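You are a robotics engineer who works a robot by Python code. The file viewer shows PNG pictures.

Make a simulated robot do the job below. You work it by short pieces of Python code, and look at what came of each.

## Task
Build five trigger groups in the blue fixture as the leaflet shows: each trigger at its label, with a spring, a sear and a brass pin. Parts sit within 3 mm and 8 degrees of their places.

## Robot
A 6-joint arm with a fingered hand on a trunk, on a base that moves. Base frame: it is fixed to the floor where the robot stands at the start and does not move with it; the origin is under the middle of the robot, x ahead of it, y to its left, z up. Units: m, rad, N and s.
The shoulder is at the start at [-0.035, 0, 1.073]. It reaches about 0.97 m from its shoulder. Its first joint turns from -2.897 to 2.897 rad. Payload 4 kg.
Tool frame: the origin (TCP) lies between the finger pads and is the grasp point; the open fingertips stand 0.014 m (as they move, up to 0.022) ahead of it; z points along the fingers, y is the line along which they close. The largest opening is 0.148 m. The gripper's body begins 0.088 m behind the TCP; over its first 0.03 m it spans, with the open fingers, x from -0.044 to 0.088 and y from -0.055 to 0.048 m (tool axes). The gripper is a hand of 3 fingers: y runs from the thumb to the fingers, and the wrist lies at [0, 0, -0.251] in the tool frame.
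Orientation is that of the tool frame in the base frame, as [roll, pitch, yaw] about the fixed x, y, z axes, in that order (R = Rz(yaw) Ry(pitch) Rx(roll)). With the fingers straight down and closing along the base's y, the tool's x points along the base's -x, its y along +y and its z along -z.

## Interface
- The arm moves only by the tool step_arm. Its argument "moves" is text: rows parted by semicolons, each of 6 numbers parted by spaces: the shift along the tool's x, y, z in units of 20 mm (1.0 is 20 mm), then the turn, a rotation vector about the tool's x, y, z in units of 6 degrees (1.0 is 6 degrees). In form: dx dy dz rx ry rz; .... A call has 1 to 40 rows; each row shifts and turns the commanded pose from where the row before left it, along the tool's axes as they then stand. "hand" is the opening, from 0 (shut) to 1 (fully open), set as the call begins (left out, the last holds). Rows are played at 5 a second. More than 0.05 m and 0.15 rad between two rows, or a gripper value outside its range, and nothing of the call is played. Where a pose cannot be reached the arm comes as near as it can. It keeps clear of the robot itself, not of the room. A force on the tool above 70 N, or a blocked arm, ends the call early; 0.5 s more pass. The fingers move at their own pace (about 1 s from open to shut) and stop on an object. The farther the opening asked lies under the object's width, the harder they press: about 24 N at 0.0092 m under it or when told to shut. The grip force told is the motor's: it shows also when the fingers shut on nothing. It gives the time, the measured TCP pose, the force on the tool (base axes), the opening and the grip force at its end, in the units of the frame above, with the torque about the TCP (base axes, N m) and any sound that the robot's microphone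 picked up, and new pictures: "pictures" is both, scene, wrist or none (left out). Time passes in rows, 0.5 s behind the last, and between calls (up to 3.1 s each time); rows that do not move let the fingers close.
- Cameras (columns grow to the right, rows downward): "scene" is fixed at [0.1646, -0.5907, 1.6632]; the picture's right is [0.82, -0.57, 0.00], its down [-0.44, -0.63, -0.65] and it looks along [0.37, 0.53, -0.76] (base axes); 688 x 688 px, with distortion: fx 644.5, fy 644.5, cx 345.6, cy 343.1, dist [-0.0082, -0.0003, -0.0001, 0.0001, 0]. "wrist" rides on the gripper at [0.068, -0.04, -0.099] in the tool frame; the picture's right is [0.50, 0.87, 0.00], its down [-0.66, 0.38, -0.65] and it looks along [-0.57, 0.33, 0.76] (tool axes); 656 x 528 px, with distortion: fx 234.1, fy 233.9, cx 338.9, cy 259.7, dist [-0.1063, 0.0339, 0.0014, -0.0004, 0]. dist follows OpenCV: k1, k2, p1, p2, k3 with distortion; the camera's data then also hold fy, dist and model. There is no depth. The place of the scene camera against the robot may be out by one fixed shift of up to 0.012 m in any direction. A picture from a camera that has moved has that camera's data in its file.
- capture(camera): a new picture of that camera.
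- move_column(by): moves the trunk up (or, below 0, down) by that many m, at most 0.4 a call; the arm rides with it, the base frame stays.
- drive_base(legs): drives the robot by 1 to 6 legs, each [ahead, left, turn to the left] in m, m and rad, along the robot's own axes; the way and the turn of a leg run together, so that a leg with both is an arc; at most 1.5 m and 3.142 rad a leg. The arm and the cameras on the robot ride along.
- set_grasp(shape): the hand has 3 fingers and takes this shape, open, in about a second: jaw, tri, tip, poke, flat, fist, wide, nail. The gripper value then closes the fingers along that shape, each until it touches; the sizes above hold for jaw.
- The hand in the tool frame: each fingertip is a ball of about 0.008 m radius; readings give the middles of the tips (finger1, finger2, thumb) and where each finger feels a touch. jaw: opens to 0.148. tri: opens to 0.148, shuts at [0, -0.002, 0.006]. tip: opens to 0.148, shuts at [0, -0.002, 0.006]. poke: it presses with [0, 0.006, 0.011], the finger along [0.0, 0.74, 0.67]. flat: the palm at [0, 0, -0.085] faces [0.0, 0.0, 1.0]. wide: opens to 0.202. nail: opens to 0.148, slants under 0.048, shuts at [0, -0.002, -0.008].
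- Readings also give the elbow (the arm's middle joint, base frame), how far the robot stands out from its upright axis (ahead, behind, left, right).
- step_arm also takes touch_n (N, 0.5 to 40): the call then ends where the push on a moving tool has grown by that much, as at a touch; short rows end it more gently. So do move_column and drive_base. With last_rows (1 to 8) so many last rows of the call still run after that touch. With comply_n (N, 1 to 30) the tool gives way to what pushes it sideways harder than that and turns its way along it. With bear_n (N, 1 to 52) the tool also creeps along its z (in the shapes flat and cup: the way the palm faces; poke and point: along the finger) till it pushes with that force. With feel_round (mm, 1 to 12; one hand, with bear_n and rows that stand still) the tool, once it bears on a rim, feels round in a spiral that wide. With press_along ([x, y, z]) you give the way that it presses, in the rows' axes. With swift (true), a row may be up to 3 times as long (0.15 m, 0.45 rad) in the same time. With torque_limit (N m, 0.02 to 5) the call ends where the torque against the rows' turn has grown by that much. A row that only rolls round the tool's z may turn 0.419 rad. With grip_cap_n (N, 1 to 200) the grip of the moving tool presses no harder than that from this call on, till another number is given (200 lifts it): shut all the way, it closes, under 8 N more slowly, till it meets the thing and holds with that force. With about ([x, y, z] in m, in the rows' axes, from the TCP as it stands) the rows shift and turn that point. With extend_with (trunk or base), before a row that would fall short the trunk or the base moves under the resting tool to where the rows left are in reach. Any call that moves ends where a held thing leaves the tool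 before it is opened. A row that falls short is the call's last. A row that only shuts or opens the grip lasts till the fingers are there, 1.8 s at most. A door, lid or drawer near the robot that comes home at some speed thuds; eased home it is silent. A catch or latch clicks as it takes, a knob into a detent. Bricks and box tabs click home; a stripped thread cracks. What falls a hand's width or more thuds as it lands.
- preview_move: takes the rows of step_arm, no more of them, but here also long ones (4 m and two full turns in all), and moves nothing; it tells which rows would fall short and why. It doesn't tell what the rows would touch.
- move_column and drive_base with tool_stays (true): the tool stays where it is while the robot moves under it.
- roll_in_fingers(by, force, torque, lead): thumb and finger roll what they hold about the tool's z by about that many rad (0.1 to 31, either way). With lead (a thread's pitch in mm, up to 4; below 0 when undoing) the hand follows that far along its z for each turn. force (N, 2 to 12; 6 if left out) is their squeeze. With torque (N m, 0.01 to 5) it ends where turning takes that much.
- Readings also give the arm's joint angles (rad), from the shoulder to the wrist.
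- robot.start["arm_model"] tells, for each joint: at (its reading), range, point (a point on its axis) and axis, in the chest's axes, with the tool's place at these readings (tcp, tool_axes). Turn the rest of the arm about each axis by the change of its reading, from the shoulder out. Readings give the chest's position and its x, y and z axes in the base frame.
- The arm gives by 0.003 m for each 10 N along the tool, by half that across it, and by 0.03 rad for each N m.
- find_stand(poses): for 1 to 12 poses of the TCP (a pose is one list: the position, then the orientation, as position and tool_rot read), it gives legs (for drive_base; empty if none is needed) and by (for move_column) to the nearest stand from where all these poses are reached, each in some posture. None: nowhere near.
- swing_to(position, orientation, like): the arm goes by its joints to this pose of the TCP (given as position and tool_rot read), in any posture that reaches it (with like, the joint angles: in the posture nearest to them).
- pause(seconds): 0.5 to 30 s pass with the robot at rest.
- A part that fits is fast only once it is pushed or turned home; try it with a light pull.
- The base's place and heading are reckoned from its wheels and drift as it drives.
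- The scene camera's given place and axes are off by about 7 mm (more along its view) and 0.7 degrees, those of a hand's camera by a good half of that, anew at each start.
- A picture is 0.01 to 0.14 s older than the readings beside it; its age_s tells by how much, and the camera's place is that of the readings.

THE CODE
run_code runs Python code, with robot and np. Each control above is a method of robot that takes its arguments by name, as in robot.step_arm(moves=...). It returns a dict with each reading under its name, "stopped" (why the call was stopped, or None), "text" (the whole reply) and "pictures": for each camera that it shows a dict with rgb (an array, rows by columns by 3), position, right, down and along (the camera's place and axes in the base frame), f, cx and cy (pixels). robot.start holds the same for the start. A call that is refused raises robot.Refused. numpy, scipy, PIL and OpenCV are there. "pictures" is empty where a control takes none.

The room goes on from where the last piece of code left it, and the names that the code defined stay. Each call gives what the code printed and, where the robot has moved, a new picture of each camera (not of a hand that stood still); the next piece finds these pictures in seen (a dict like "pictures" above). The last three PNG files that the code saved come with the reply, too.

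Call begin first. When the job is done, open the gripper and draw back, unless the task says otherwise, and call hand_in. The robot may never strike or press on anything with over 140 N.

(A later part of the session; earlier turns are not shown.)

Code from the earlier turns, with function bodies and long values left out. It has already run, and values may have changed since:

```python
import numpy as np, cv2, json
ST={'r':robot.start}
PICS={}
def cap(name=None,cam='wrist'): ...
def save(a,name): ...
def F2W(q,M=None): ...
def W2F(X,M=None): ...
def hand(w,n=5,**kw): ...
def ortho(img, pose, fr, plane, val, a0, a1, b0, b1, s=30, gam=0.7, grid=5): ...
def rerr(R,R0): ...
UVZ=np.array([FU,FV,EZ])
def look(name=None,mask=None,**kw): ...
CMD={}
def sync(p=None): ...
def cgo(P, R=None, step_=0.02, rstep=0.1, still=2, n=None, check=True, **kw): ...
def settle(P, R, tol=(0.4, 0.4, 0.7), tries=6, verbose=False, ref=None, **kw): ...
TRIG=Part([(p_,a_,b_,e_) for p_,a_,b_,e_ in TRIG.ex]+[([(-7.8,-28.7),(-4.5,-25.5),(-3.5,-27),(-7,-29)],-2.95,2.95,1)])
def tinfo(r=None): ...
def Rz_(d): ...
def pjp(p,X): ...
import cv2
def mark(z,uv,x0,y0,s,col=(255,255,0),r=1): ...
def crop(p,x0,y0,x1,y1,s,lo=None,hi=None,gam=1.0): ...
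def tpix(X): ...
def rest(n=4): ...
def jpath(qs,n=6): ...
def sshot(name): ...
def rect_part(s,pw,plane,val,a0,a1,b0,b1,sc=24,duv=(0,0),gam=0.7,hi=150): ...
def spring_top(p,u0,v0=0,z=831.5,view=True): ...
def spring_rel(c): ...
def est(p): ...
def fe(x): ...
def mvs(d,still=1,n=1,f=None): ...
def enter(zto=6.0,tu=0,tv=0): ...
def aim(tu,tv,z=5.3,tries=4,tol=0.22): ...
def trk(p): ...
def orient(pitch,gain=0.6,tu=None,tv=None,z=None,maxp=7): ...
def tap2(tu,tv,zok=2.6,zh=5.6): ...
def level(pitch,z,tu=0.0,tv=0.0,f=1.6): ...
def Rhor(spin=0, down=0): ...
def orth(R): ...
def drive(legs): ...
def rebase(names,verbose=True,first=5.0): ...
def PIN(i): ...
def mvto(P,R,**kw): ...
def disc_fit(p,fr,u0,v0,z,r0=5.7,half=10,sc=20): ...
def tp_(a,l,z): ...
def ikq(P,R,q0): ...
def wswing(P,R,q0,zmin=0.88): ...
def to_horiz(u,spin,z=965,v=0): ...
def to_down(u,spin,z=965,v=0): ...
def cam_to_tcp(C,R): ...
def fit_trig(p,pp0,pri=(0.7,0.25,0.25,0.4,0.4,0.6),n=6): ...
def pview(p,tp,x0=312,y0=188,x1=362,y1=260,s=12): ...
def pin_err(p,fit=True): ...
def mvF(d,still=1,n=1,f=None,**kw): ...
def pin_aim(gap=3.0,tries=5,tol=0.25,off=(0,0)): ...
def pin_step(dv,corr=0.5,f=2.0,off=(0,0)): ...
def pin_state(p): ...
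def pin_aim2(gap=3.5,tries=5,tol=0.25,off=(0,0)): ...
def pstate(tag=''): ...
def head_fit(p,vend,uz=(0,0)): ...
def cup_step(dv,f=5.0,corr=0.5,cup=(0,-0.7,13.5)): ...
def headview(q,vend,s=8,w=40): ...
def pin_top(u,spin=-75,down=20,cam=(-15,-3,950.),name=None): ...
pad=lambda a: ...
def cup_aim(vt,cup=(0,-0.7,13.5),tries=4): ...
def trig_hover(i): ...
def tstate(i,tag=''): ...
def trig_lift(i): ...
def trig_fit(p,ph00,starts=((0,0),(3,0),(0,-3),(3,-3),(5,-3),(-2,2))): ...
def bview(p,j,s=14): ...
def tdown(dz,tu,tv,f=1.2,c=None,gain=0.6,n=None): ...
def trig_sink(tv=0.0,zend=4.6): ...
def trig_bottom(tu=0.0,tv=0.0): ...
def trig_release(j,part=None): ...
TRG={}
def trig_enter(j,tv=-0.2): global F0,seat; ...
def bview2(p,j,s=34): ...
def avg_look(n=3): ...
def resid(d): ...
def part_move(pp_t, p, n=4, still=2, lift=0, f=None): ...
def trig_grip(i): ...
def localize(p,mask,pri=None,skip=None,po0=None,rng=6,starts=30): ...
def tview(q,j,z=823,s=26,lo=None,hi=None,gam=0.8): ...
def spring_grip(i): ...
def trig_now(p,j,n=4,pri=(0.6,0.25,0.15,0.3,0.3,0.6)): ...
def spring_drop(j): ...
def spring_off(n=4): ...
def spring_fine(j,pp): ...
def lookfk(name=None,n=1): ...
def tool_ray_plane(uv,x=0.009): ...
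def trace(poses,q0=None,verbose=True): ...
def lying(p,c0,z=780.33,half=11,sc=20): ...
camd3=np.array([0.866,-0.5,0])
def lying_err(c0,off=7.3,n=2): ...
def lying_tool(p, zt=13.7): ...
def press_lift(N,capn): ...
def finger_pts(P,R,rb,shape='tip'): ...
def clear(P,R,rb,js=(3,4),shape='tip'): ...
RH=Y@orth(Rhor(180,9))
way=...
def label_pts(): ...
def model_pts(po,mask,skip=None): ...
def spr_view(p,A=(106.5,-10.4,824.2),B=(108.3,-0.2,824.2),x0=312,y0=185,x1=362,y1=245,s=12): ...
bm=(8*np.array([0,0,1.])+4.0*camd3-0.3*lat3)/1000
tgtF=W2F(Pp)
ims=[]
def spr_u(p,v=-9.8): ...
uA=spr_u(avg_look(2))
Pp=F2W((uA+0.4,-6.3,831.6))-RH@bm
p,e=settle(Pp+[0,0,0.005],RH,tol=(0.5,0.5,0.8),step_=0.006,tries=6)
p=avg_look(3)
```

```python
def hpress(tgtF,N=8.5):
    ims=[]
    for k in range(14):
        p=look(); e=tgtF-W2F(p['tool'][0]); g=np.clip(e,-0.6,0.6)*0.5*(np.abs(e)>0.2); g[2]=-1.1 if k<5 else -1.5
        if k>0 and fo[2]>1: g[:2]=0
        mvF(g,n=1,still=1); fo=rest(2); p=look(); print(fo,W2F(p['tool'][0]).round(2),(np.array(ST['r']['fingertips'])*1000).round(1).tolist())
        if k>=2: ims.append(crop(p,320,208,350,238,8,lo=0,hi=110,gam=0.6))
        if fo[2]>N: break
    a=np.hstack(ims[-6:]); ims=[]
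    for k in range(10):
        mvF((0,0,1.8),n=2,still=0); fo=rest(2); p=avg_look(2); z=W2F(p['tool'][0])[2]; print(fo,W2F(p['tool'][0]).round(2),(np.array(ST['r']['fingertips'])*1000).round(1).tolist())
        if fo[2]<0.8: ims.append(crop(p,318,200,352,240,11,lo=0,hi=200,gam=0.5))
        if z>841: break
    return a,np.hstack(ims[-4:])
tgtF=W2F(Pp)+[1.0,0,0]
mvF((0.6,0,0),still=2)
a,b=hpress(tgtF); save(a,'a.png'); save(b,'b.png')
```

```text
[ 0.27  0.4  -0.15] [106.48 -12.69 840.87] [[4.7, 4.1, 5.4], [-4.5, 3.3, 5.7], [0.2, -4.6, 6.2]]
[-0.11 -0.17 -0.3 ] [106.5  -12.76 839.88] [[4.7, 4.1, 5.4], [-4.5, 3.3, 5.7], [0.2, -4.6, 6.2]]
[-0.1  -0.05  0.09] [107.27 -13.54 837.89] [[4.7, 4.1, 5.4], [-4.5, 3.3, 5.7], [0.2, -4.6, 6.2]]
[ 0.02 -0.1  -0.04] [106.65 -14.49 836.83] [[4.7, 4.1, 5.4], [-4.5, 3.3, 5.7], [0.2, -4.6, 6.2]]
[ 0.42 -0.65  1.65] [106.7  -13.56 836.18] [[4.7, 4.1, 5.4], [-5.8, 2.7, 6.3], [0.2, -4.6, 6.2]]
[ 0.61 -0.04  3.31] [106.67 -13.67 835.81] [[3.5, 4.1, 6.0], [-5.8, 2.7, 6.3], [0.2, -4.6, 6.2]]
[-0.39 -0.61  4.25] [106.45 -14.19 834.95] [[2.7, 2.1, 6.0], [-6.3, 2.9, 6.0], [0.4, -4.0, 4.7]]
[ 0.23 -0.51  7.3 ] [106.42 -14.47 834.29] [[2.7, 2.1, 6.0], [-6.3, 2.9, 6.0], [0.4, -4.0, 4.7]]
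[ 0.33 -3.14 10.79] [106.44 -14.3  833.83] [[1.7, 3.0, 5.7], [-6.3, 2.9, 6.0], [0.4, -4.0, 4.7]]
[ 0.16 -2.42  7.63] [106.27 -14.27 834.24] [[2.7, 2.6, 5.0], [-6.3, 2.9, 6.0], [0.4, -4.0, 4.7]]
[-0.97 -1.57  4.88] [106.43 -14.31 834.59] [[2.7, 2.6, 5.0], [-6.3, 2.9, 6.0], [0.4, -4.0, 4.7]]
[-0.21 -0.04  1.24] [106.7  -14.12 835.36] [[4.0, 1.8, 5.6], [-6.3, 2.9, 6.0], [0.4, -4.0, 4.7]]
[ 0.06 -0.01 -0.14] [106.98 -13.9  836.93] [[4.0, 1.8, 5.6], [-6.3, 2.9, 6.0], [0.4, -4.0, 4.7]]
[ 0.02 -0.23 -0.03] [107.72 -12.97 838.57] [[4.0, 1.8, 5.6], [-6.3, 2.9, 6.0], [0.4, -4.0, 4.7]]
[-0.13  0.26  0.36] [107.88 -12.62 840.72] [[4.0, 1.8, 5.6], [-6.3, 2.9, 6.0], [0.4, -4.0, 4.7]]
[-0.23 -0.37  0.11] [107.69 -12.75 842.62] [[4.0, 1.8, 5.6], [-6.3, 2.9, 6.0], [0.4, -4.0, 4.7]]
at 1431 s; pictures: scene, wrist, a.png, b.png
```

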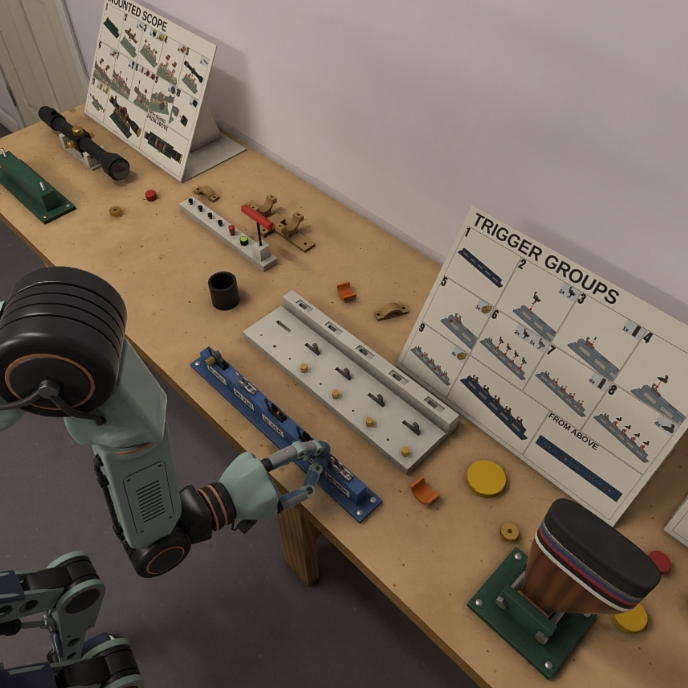

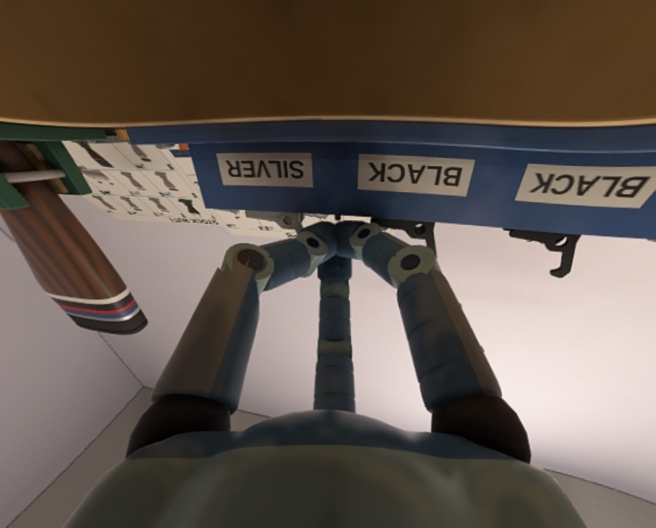

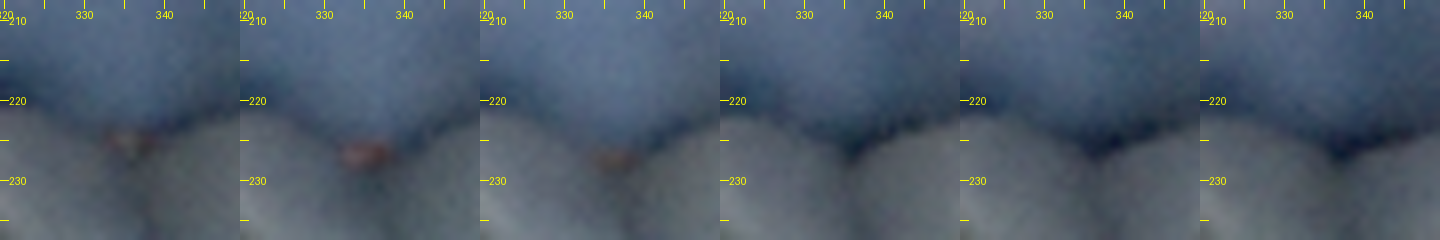

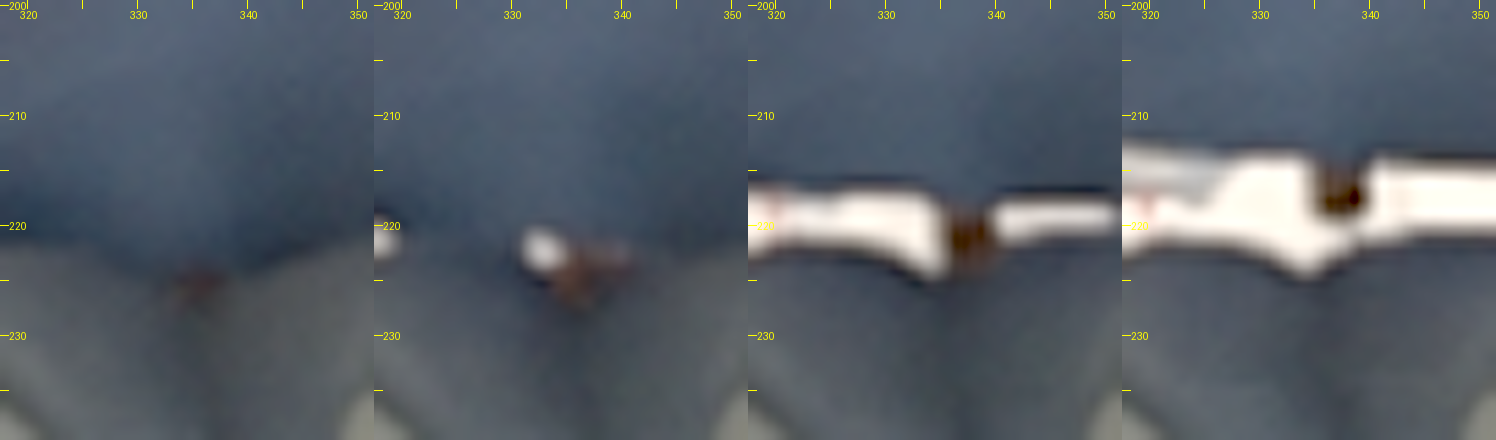

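```python
ims=[]
for n in ['ds2','tip0.08','tip0.00']:
    q=PICS[n]; z=crop(q,270,200,400,310,6,gam=0.7)
    r_=q.get('r'); 
    if r_: 
        print(n,r_['fingertips']); z=mark(z,tpix(np.array(r_['fingertips'])),270,200,6,r=3,col=(255,0,0))
    ims.append(z)
save(np.hstack(ims[:2]),'a.png')
sc=robot.capture(camera='scene')['pictures']['scene']; print(sc['rgb'].shape)
save(cv2.resize(sc['rgb'][425:515,255:345],None,fx=10,fy=10,interpolation=cv2.INTER_CUBIC),'b.png')
```

```text
ds2 [[0.014, 0.0082, 0.0061], [-0.0129, 0.0068, 0.0059], [-0.0003, -0.0153, 0.0058]]
(688, 688, 3)
at 1431 s; pictures: a.png, b.png
```

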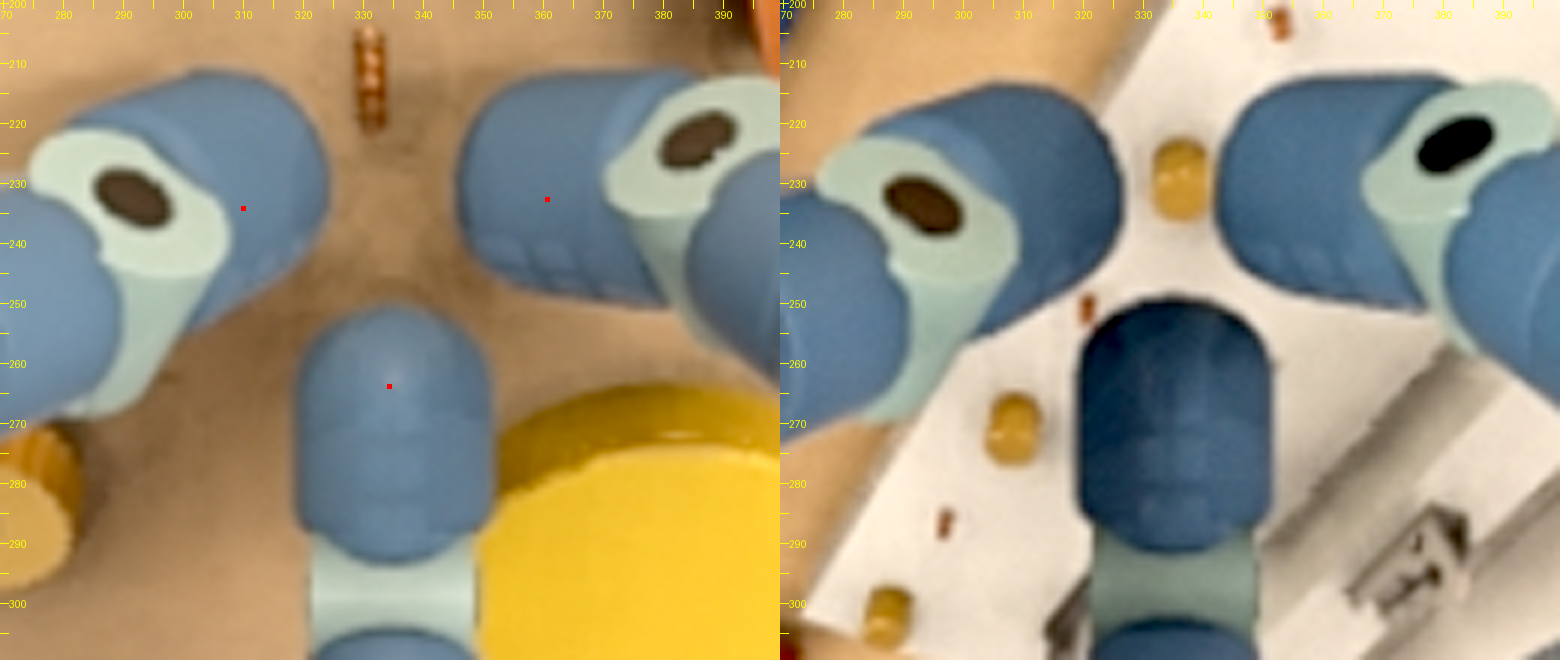

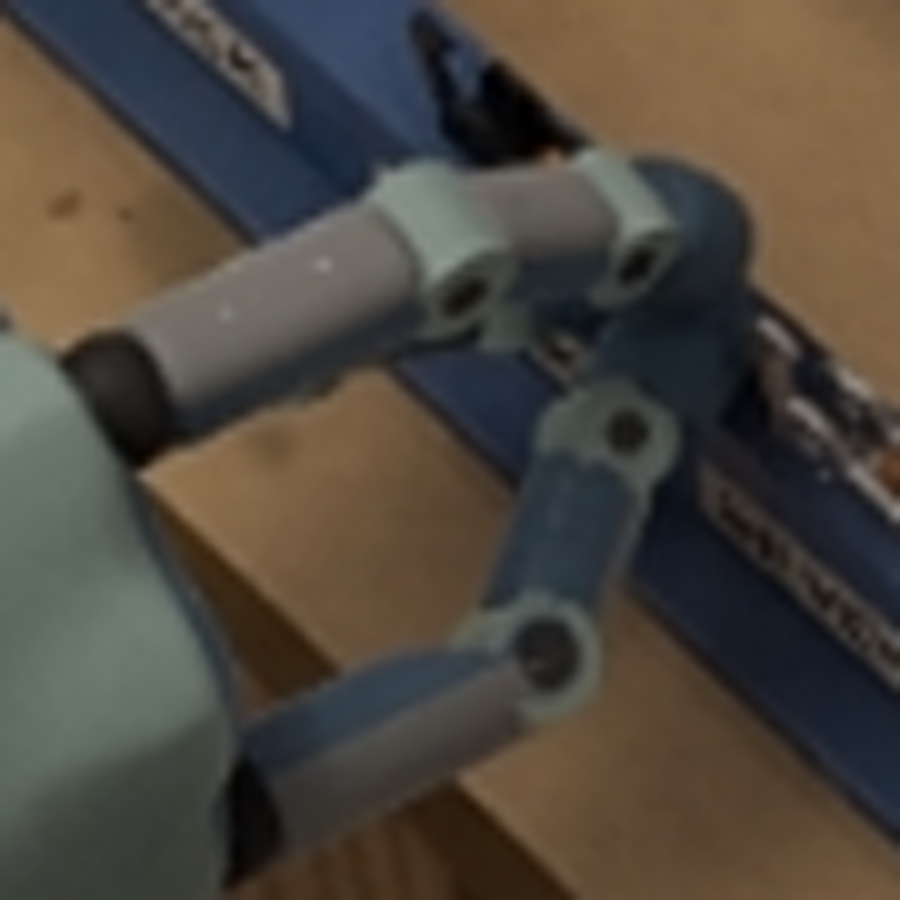

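```python
for nm,uv in (('thumb',(306,229.5)),):
    print(tool_ray_plane(uv,x=0.0))
mvF((0,0,2),still=0); hand(0.06,3); hand(0.0,6,grip_cap_n=24); print(tinfo(),ST['r']['fingertips'])
p=avg_look(2); uA=spr_u(p); print(uA)
bm=(5.3*np.array([0,0,1.])+4.0*camd3)/1000
Pp=F2W((uA+0.5,-6.9,832.0))-RH@bm; print(W2F(Pp).round(2),clear(Pp,RH,8.3))
p,e=settle(Pp+[0,0,0.006],RH,tol=(0.5,0.5,0.8),step_=0.006,tries=6); print(e.round(2),rest(2))
p=avg_look(3); save(spr_view(p,A=(uA,-9.8,824.2),B=(uA+1.8,0.3,824.2),y0=195,y1=255),'a.png')
```

```text
[-18.1   7.9]
t 1434.5 r [6.3 6.7 5. ] w 0.0 gf 24.0 touch None [[0.0048, 0.0041, 0.0062], [-0.005, 0.0044, 0.006], [-0.0012, -0.0049, 0.0061]]
107.08997393807849
[106.79 -11.44 836.78] [np.float64(1.3), np.float64(4.3)]
[ 0.26 -0.38 -0.16] [ 0.21 -0.11  0.35]
at 1438 s; pictures: scene, wrist, a.png
```

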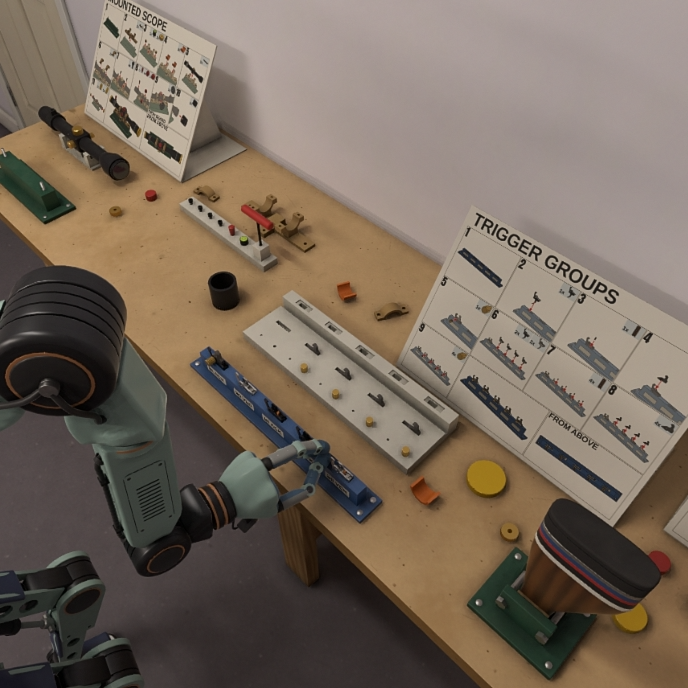

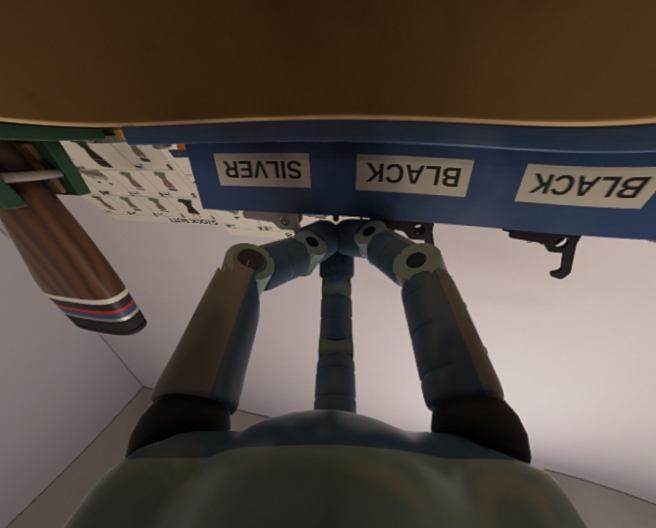

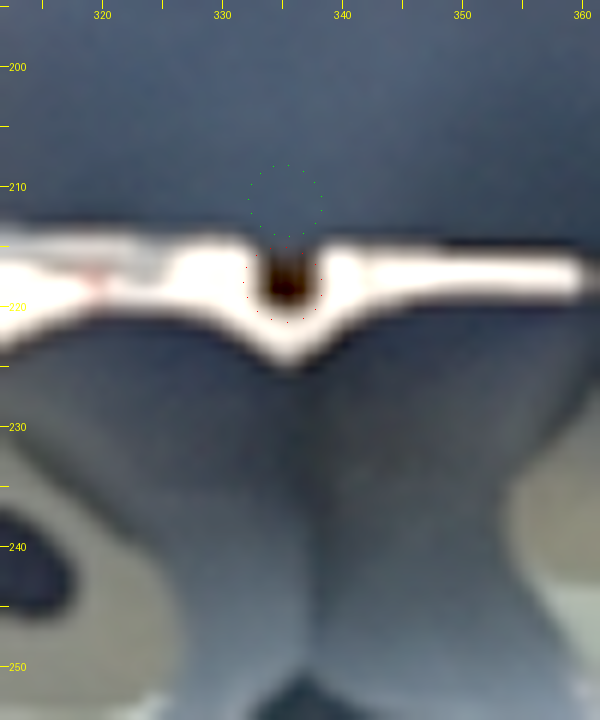

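```python
tgtF=W2F(Pp)+[0.2,0.3,0]
a,b=hpress(tgtF,N=5.5); save(a,'a.png'); save(b,'b.png')
```

```text
[-0.02 -0.28  0.01] [107.72  -9.69 841.96] [[4.8, 4.1, 6.2], [-5.0, 4.4, 6.0], [-1.2, -4.9, 6.1]]
[ 0.15 -0.2   0.38] [106.3  -11.21 840.67] [[4.8, 4.1, 6.2], [-5.0, 4.4, 6.0], [-1.2, -4.9, 6.1]]
[ 0.31 -0.67  0.47] [106.46 -11.59 839.4 ] [[4.8, 4.1, 6.2], [-5.0, 4.4, 6.0], [-1.2, -4.9, 6.1]]
[ 0.44 -1.6   0.83] [107.21 -11.4  838.65] [[4.8, 4.1, 6.2], [-5.0, 4.4, 6.0], [-1.2, -4.9, 6.1]]
[ 0.47 -0.96  0.47] [107.21 -11.47 837.88] [[4.8, 4.1, 6.2], [-5.0, 4.4, 6.0], [-1.2, -4.9, 6.1]]
[ 0.39 -2.66  4.3 ] [107.43 -11.61 837.05] [[4.8, 4.1, 6.2], [-5.4, 3.0, 6.4], [-1.2, -4.9, 6.1]]
[ 0.58 -3.34  7.71] [107.46 -11.7  836.37] [[4.5, 3.4, 6.1], [-5.4, 3.0, 6.4], [-1.2, -4.9, 6.1]]
[ 0.52 -2.97  3.65] [107.38 -11.57 836.93] [[4.3, 4.5, 6.3], [-5.4, 3.0, 6.4], [-1.2, -4.9, 6.1]]
[ 0.92 -2.27  0.57] [106.95 -11.46 837.71] [[4.3, 4.5, 6.3], [-5.4, 3.0, 6.4], [-1.2, -4.9, 6.1]]
[-0.22 -0.37  0.09] [107.97 -10.76 839.49] [[4.3, 4.5, 6.3], [-5.4, 3.0, 6.4], [-1.2, -4.9, 6.1]]
[-0.    0.03  0.01] [106.99 -10.17 841.19] [[4.3, 4.5, 6.3], [-5.4, 3.0, 6.4], [-1.2, -4.9, 6.1]]
at 1451 s; pictures: scene, wrist, a.png, b.png
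```

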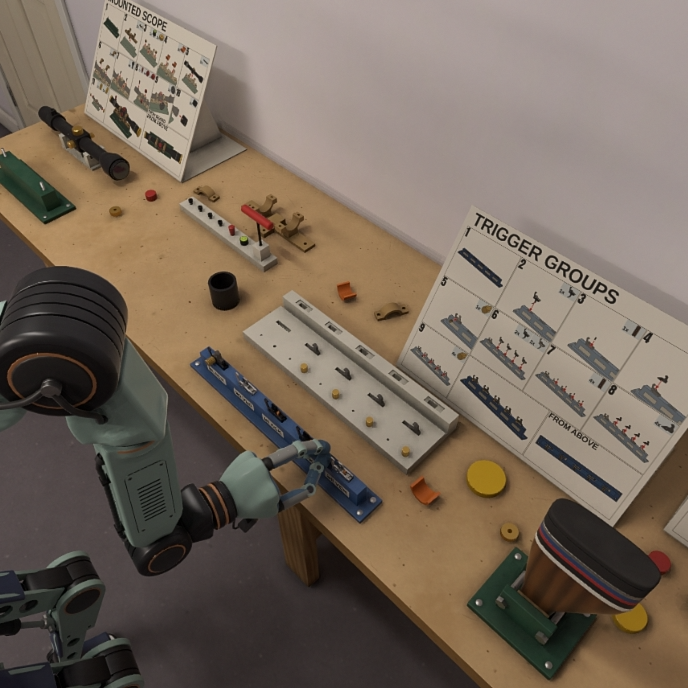

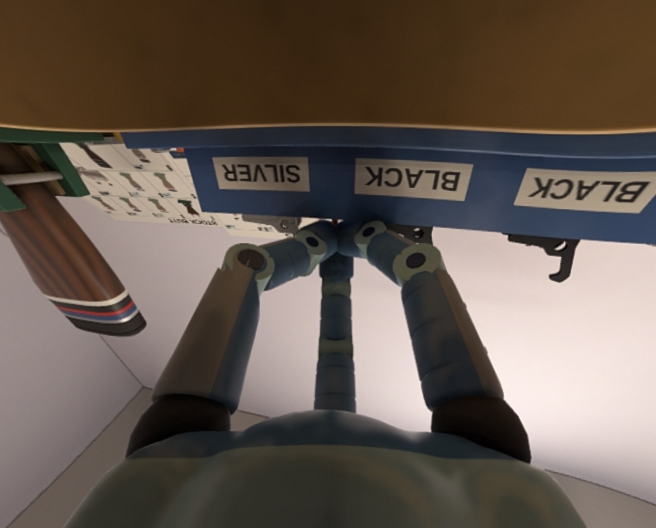

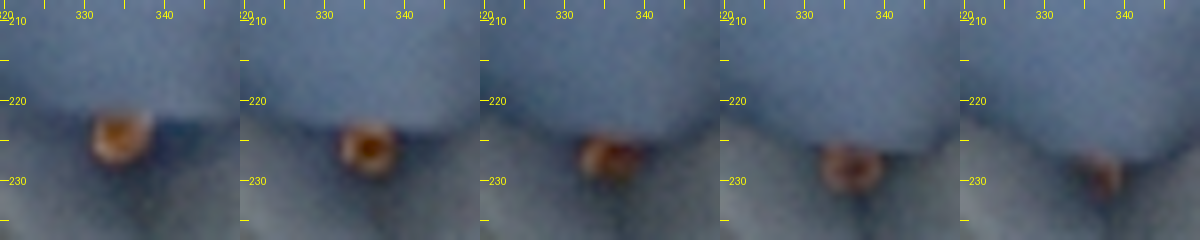

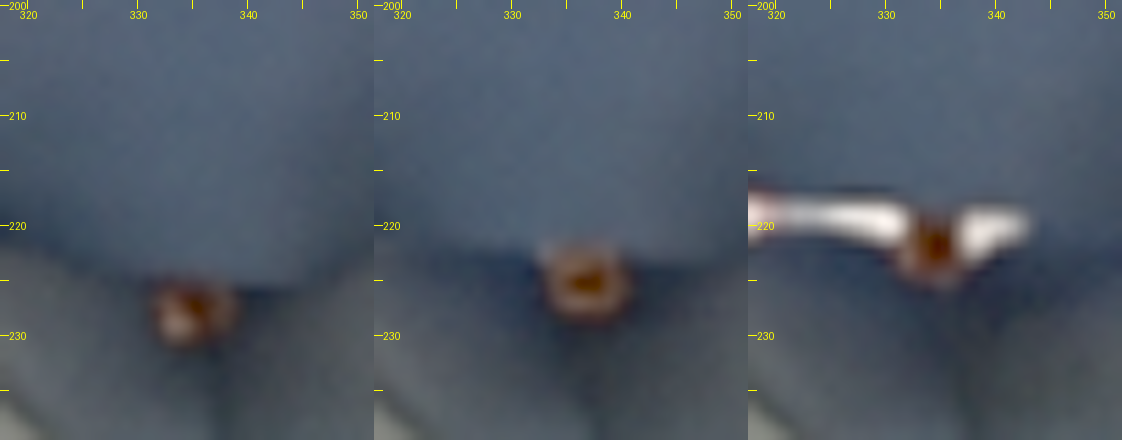

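```python
import inspect
print([ (W2F(P).round(0)) for P,R in way])
p=cap(); s=cap(cam='scene')
from PIL import Image
Image.fromarray(p['rgb']).resize((1312,1056),Image.LANCZOS).save('a.png'); Image.fromarray(s['rgb']).resize((1100,1100),Image.LANCZOS).save('b.png')
print(ST['r']['text'])
```

```text
[array([108., -10., 930.]), array([108., -20., 930.]), array([108., -30., 930.]), array([108., -35., 925.]), array([108., -35., 915.]), array([104., -38., 890.]), array([102., -38., 845.]), array([106., -15., 836.])]
clock: 1451.4
position: [0.404, -0.1687, 0.8425]
tool_rot: [1.888, 1.028, 1.85]
force: [-0.1, -0.8, 0.7]
mean force: [0.03, 0.01, 0.01]
torque: [-0.01, -0.01, -0.03]
width: 0.0
gripper_force: 23.9
shape: tip
fingertips: [[0.0043, 0.0045, 0.0063], [-0.0054, 0.003, 0.0064], [-0.0012, -0.0049, 0.0061]]
joint angles: [0.476, 0.888, 0.0, 2.201, 2.655, 1.531, 2.115]
elbow: [0.167, -0.1469, 1.2281]
joints allow a turn about the tool's z of: [0.873, -5.061]
trunk travel left (down, up): [-0.225, 0.092]
robot x, y, heading: [-0.1057, 0.0014, -0.006]
stands out: [0.533, 0.302, 0.354, 0.26]
chest position: [-0.1712, 0.0029, 1.0779]
chest axes: [[0.9857, -0.0057, -0.1686], [0.0058, 1.0, 0.0], [0.1686, -0.001, 0.9857]]
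at 1451 s; pictures: a.png, b.png
```

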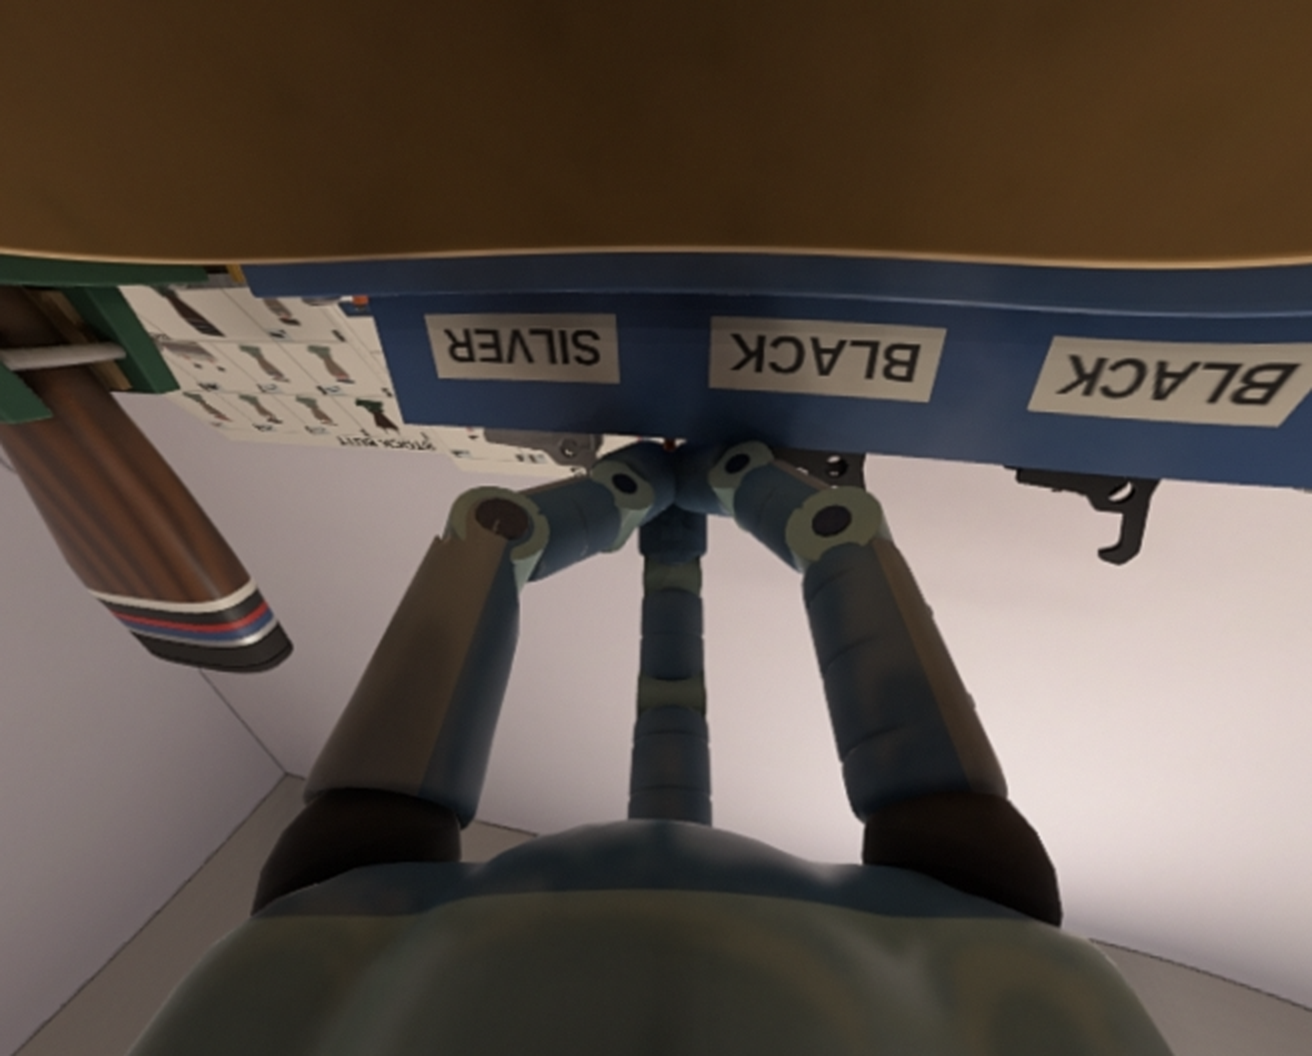

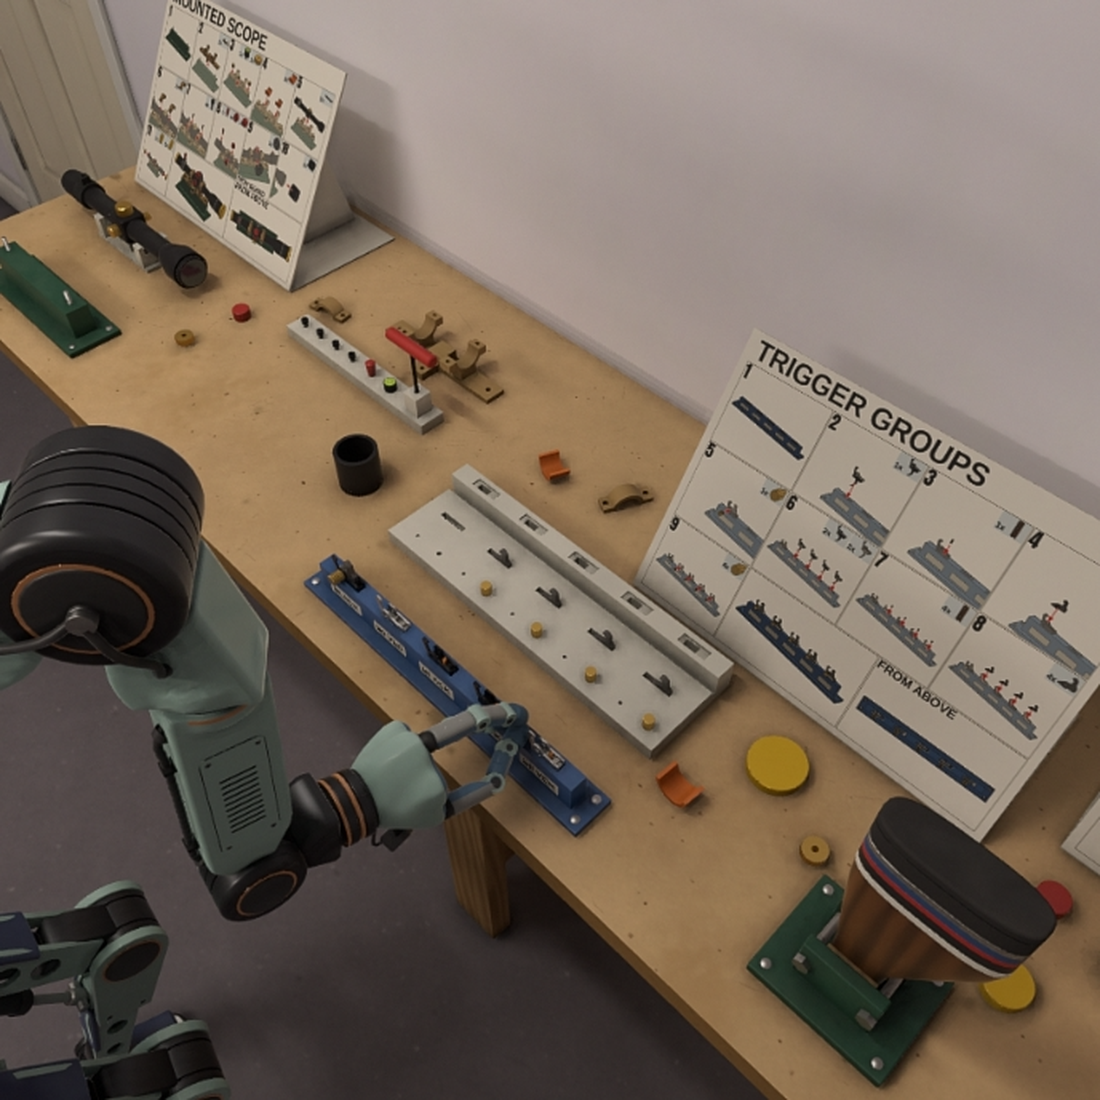

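```python
Y=Rz_(-10)
def Rpick(th,yaw=-10): return Rz_(yaw)@orth(Rhor(0,th))
camdir=np.array([0.863,-0.505,0])
for th in (90,80,75,70):
    R=Rpick(th); 
    # pinch line mid point in tool: 4.2 along camdir, z=7, lateral 0.6
    pm=camdir*4.0+np.array([0.505,0.863,0])*0.6+[0,0,7]
    P=F2W((107.35,-8.3,822.46+9.0))-R@pm/1000
    print(th,W2F(P).round(1),clear(P,R,8.8), (UVZ@R@camdir).round(2))
outw=[(CMD['P'],CMD['R'])]+[way[i] for i in (6,5,4,3,2)]+[(F2W((108,-20,925)),Rpick(75)),(F2W((107,-13,860)),Rpick(75)),(F2W((107,-13,836)),Rpick(75))]
trace(outw)
```

```text
90 [106.1 -12.1 838.5] [np.float64(1.7), np.float64(-4.3)] [0.17 0.99 0.  ]
80 [105.9 -13.3 837.7] [np.float64(1.7), np.float64(-2.3)] [0.17 0.97 0.17]
75 [105.8 -13.8 837.2] [np.float64(1.7), np.float64(-1.2)] [0.16 0.95 0.26]
70 [105.7 -14.3 836.7] [np.float64(1.7), np.float64(-0.0)] [0.16 0.93 0.34]
[102. -38. 845.] [0.52 0.89 0.   2.28 2.62 1.6  2.08] min|q6| 1.57 True
[104. -38. 890.] [0.53 0.75 0.   2.34 2.6  1.54 2.12] min|q6| 1.54 True
[108. -35. 915.] [0.54 0.67 0.   2.35 2.59 1.49 1.63] min|q6| 1.49 True
[108. -35. 925.] [0.54 0.56 0.   2.37 2.57 1.3  0.11] min|q6| 1.3 True
[108. -30. 930.] [ 0.48  0.29  0.    2.21  2.13  0.46 -0.2 ] min|q6| 0.46 True
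[108. -20. 925.] [0.37 0.38 0.   1.78 0.27 0.59 1.52] min|q6| 0.32 True
[107. -13. 860.] [0.35 0.5  0.   1.79 0.33 0.46 1.47] min|q6| 0.46 True
[107. -13. 836.] [0.35 0.55 0.   1.8  0.36 0.42 1.44] min|q6| 0.42 True
at 1451 s; pictures: none, as the robot has not moved
```

```python
pm=camdir*4.0+np.array([0.505,0.863,0])*0.6+[0,0,7]
def barclear(P,R,rb=8.8):
    X=np.array([W2F(x) for x in finger_pts(P,R,rb)]).reshape(3,30,3)
    dv=np.clip(np.abs(X[...,1])-10,0,None); dz=np.clip(X[...,2]-822.46,0,None)
    return (np.hypot(dv,dz).min(1)-9.3).round(1)
for th in (70,67,65,62,60,55):
  for s in (0.8,1.8):
    R=Rpick(th); P=F2W((107.1+0.17*s,-9.8+s,822.46+9.0))-R@pm/1000
    print(th,s,W2F(P).round(1),clear(P,R,8.8),barclear(P,R))
X=TRIG.X@TRG[4][0].T/1000+TRG[4][1]; X=np.array([W2F(x) for x in X]); 
for z in range(824,852,3):
    m=np.abs(X[:,2]-z)<1.5
    if m.any(): print(z,X[m,0].min().round(1),X[m,0].max().round(1),X[m,1].min().round(1),X[m,1].max().round(1))
```

```text
70 0.8 [105.6 -15.  836.7] [np.float64(1.8), np.float64(0.6)] [-0.2  2.4 -0.2]
70 1.8 [105.8 -14.  836.7] [np.float64(1.7), np.float64(-0.3)] [-0.2  1.5 -0.2]
67 0.8 [105.6 -15.2 836.3] [np.float64(1.8), np.float64(1.2)] [-0.1  1.9 -0.1]
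67 1.8 [105.7 -14.2 836.3] [np.float64(1.7), np.float64(0.3)] [-0.1  1.  -0.1]
65 0.8 [105.5 -15.4 836.1] [np.float64(1.8), np.float64(1.7)] [-0.1  1.6 -0.1]
65 1.8 [105.7 -14.4 836.1] [np.float64(1.8), np.float64(0.7)] [-0.1  0.7 -0.1]
62 0.8 [105.5 -15.6 835.8] [np.float64(1.8), np.float64(2.3)] [-0.1  1.2 -0.1]
62 1.8 [105.7 -14.6 835.8] [np.float64(1.8), np.float64(1.4)] [-0.1  0.2 -0.1]
60 0.8 [105.5 -15.8 835.5] [np.float64(1.8), np.float64(2.7)] [-0.1  0.9 -0.1]
60 1.8 [105.6 -14.8 835.5] [np.float64(1.8), np.float64(1.8)] [-0.1 -0.1 -0.1]
55 0.8 [105.4 -16.1 834.9] [np.float64(1.8), np.float64(3.6)] [-0.1  0.1 -0.1]
55 1.8 [105.6 -15.1 834.9] [np.float64(1.8), np.float64(2.7)] [-0.1 -0.9 -0.1]
824 129.8 161.9 -5.1 5.2
827 129.8 162.0 -5.1 5.2
830 129.0 160.8 -5.1 5.2
833 128.0 142.9 -5.1 5.1
836 127.0 132.0 -5.1 -3.0
839 126.0 130.9 -5.1 -3.0
842 125.0 129.8 -5.1 -3.0
845 124.1 131.5 -5.1 -3.0
848 124.6 132.8 -5.1 -3.0
851 126.2 130.0 -5.1 -3.0
at 1451 s; pictures: none, as the robot has not moved
```

```python
RPk=Rpick(62)
outw=[(CMD['P'],CMD['R'])]+[way[i] for i in (6,5,4,3,2)]+[(F2W((108,-30,925)),RPk),(F2W((106,-25,870)),RPk),(F2W((105.5,-15.6,835.8)),RPk)]
q,ok=trace(outw)
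```

```text
[102. -38. 845.] [0.52 0.89 0.   2.28 2.62 1.6  2.08] min|q6| 1.57 True
[104. -38. 890.] [0.53 0.75 0.   2.34 2.6  1.54 2.12] min|q6| 1.54 True
[108. -35. 915.] [0.54 0.67 0.   2.35 2.59 1.49 1.63] min|q6| 1.49 True
[108. -35. 925.] [0.54 0.56 0.   2.37 2.57 1.3  0.11] min|q6| 1.3 True
[108. -30. 930.] [ 0.48  0.29  0.    2.21  2.13  0.46 -0.2 ] min|q6| 0.46 True
[108. -30. 925.] [0.42 0.3  0.   2.01 0.88 0.33 0.9 ] min|q6| 0.31 True
[106. -25. 870.] [0.4  0.42 0.   2.02 1.23 0.26 0.55] min|q6| 0.26 True
[106. -16. 836.] [0.38 0.51 0.   1.99 1.47 0.24 0.32] min|q6| 0.24 True
at 1451 s; pictures: none, as the robot has not moved
```

```python
for P,R in outw[1:7]:
    cgo(P,R,step_=0.012,rstep=0.09,still=0)
cgo(F2W((106,-25,870)),RPk,step_=0.01,still=3)
p=avg_look(3); print(W2F(p['tool'][0]).round(2),rerr(p['tool'][1],RPk),p['q']['inl'],ST['r']['joint angles'])
a=ortho(p['rgb'],p['pose'],F2W,'z',824.2,85,135,-22,18,20,0.7)
save(a,'a.png')
```

```text
[106.47 -24.97 870.46] [-0.3 -2.4  0.4] 0.93 [0.396, 0.421, 0.0, 2.011, 1.215, 0.257, 0.562]
at 1465 s; pictures: scene, wrist, a.png
```

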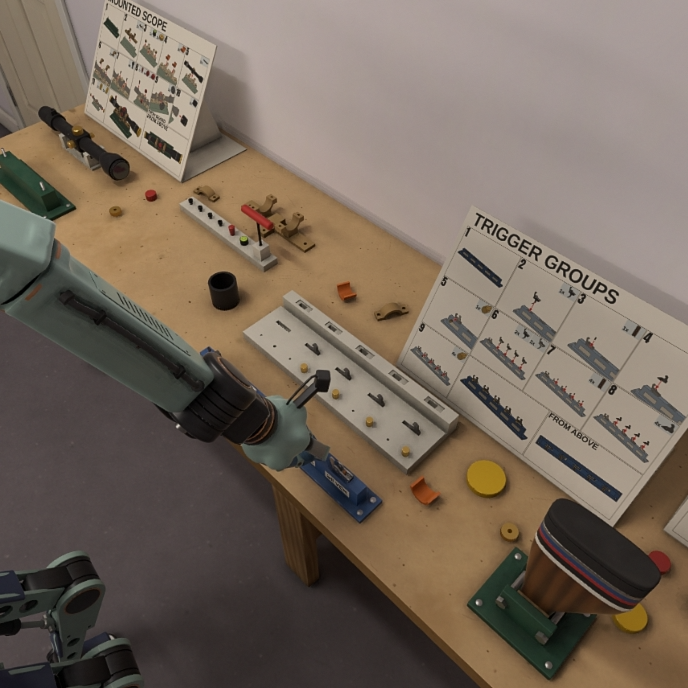

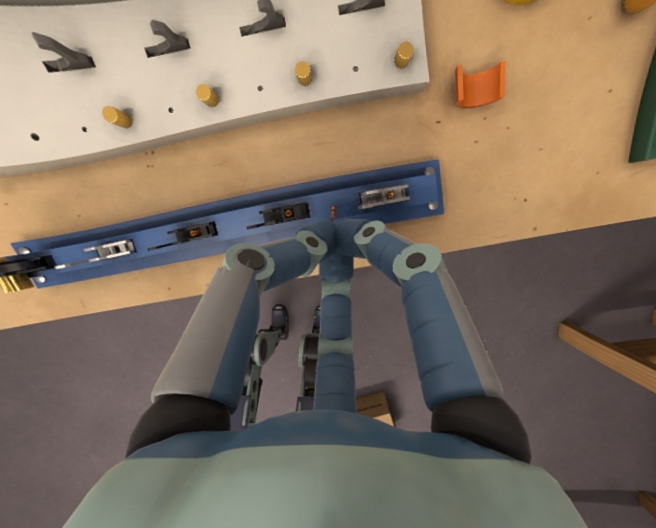

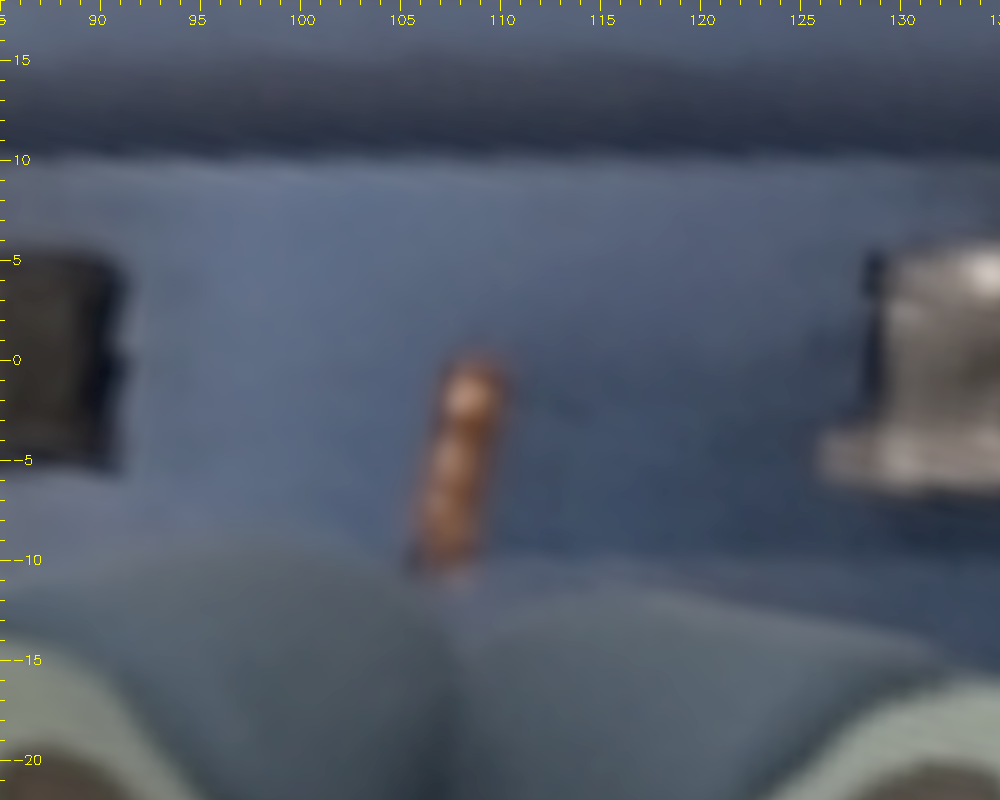

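```python
sync(p)
s_=1.5; PINCH=np.array([107.1+0.165*s_,-10.3+s_,822.46+9.0]); Pt=F2W(PINCH)-RPk@pm/1000; print(W2F(Pt))
cgo(Pt+(F2W((0,-4,16))-F2W((0,0,0))),RPk,step_=0.006,still=1)
p,e=settle(Pt+[0,0,0.006],RPk,tol=(0.4,0.4,0.8),step_=0.003,tries=6,verbose=True)
p=avg_look(3); print(rest(2),tinfo())
a=ortho(p['rgb'],p['pose'],F2W,'z',824.2,85,135,-27,13,14,0.7)
b=ortho(p['rgb'],p['pose'],F2W,'z',837.5,85,135,-27,13,14,0.7)
save(np.hstack([a,b]),'a.png')
```

```text
[105.5969 -15.4174 835.7613]
  e [-0.03  0.41 -0.12] [ 0.7 -2.5 -0.7] 0.94 [-1.35, 0.5, 0.78]
  e [-0.    0.45 -0.05] [ 0.9 -2.6 -0.6] 0.92 [-1.42, -0.19, -0.17]
  e [ 0.73 -0.17 -0.07] [ 0.7 -2.2  0.1] 0.93 [0.11, -0.09, 0.11]
  e [-0.72 -0.21 -0.01] [-0.  -1.8  0.3] 0.92 [0.05, -0.36, 0.27]
  e [ 0.1   0.34 -0.09] [ 0.8 -1.6 -0.2] 0.93 [-0.7, 0.72, -0.12]
[-0.17 -0.73 -0.17] t 1471.2 r [6.2 6.2 5. ] w 0.0 gf 23.6 touch [[24.6, 7.4, -2.9], None, None]
at 1471 s; pictures: scene, wrist, a.png
```

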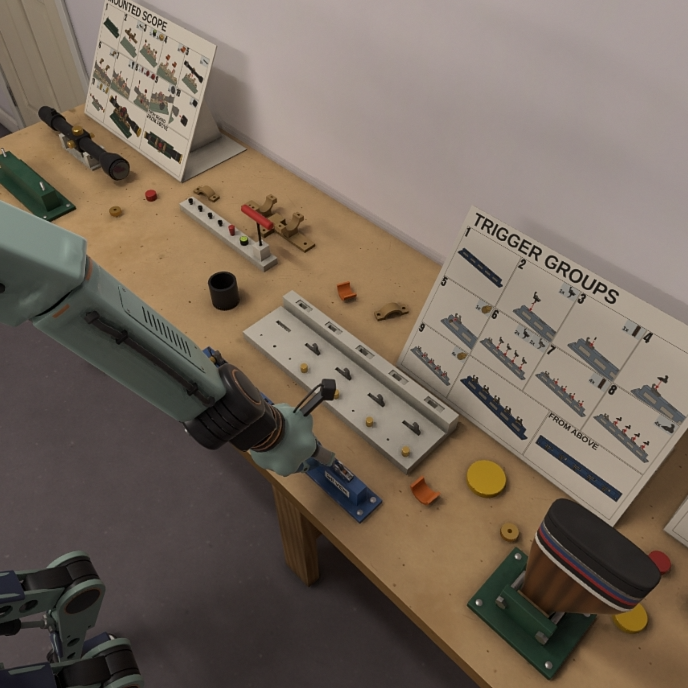

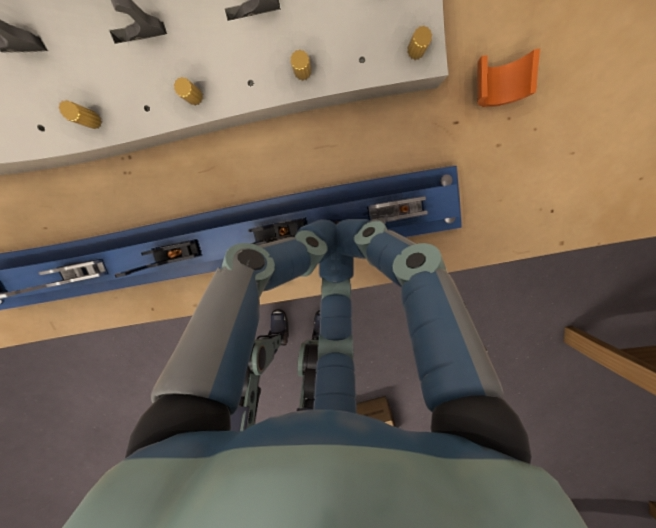

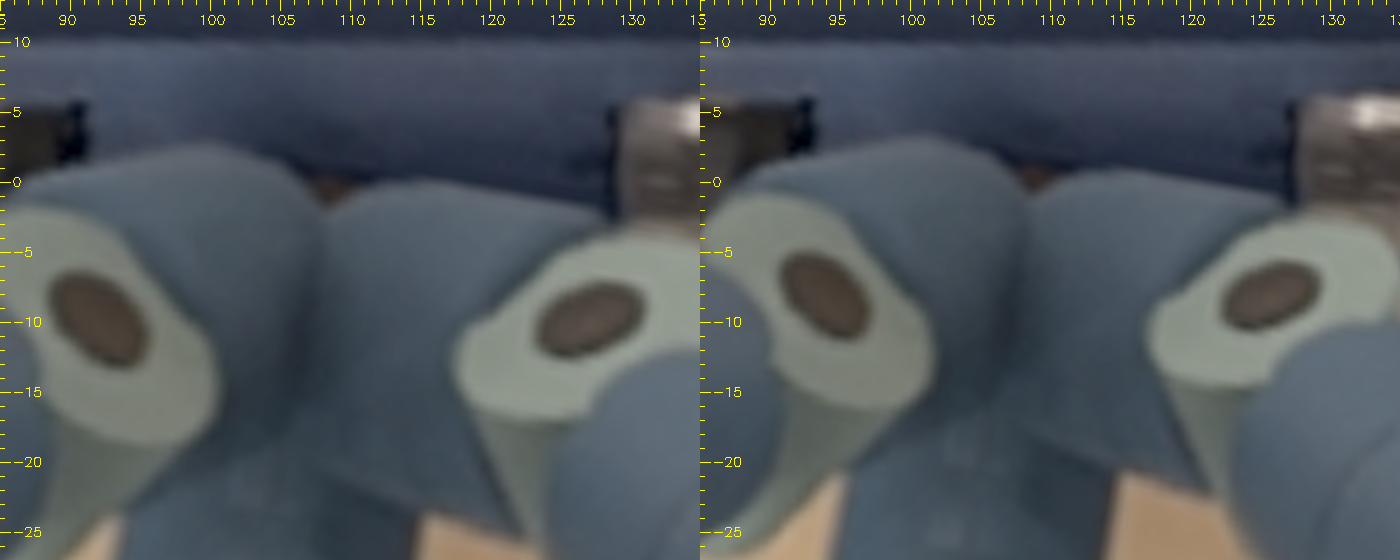

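```python
tp=np.array([24.6,7.4,-2.9]); print(W2F(p['tool'][0]+p['tool'][1]@tp/1000).round(1))
pT=p
mvF((-1.5,-5,3),n=3,still=1); print(tinfo(),rest(2))
mvF((0,-6,20),n=4,still=2); p=avg_look(3); print(W2F(p['tool'][0]).round(2))
a=ortho(p['rgb'],p['pose'],F2W,'z',824.2,85,170,-22,18,14,0.7)
save(a,'a.png')
save(crop(pT,270,195,420,300,8,lo=0,hi=200,gam=0.7),'b.png')
```

```text
[126.6  -4.4 852.5]
t 1472.1 r [6.2 6.2 5. ] w 0.0 gf 23.9 touch None [-0.15  0.05 -0.07]
[104.8  -26.23 864.9 ]
at 1474 s; pictures: scene, wrist, a.png, b.png
```

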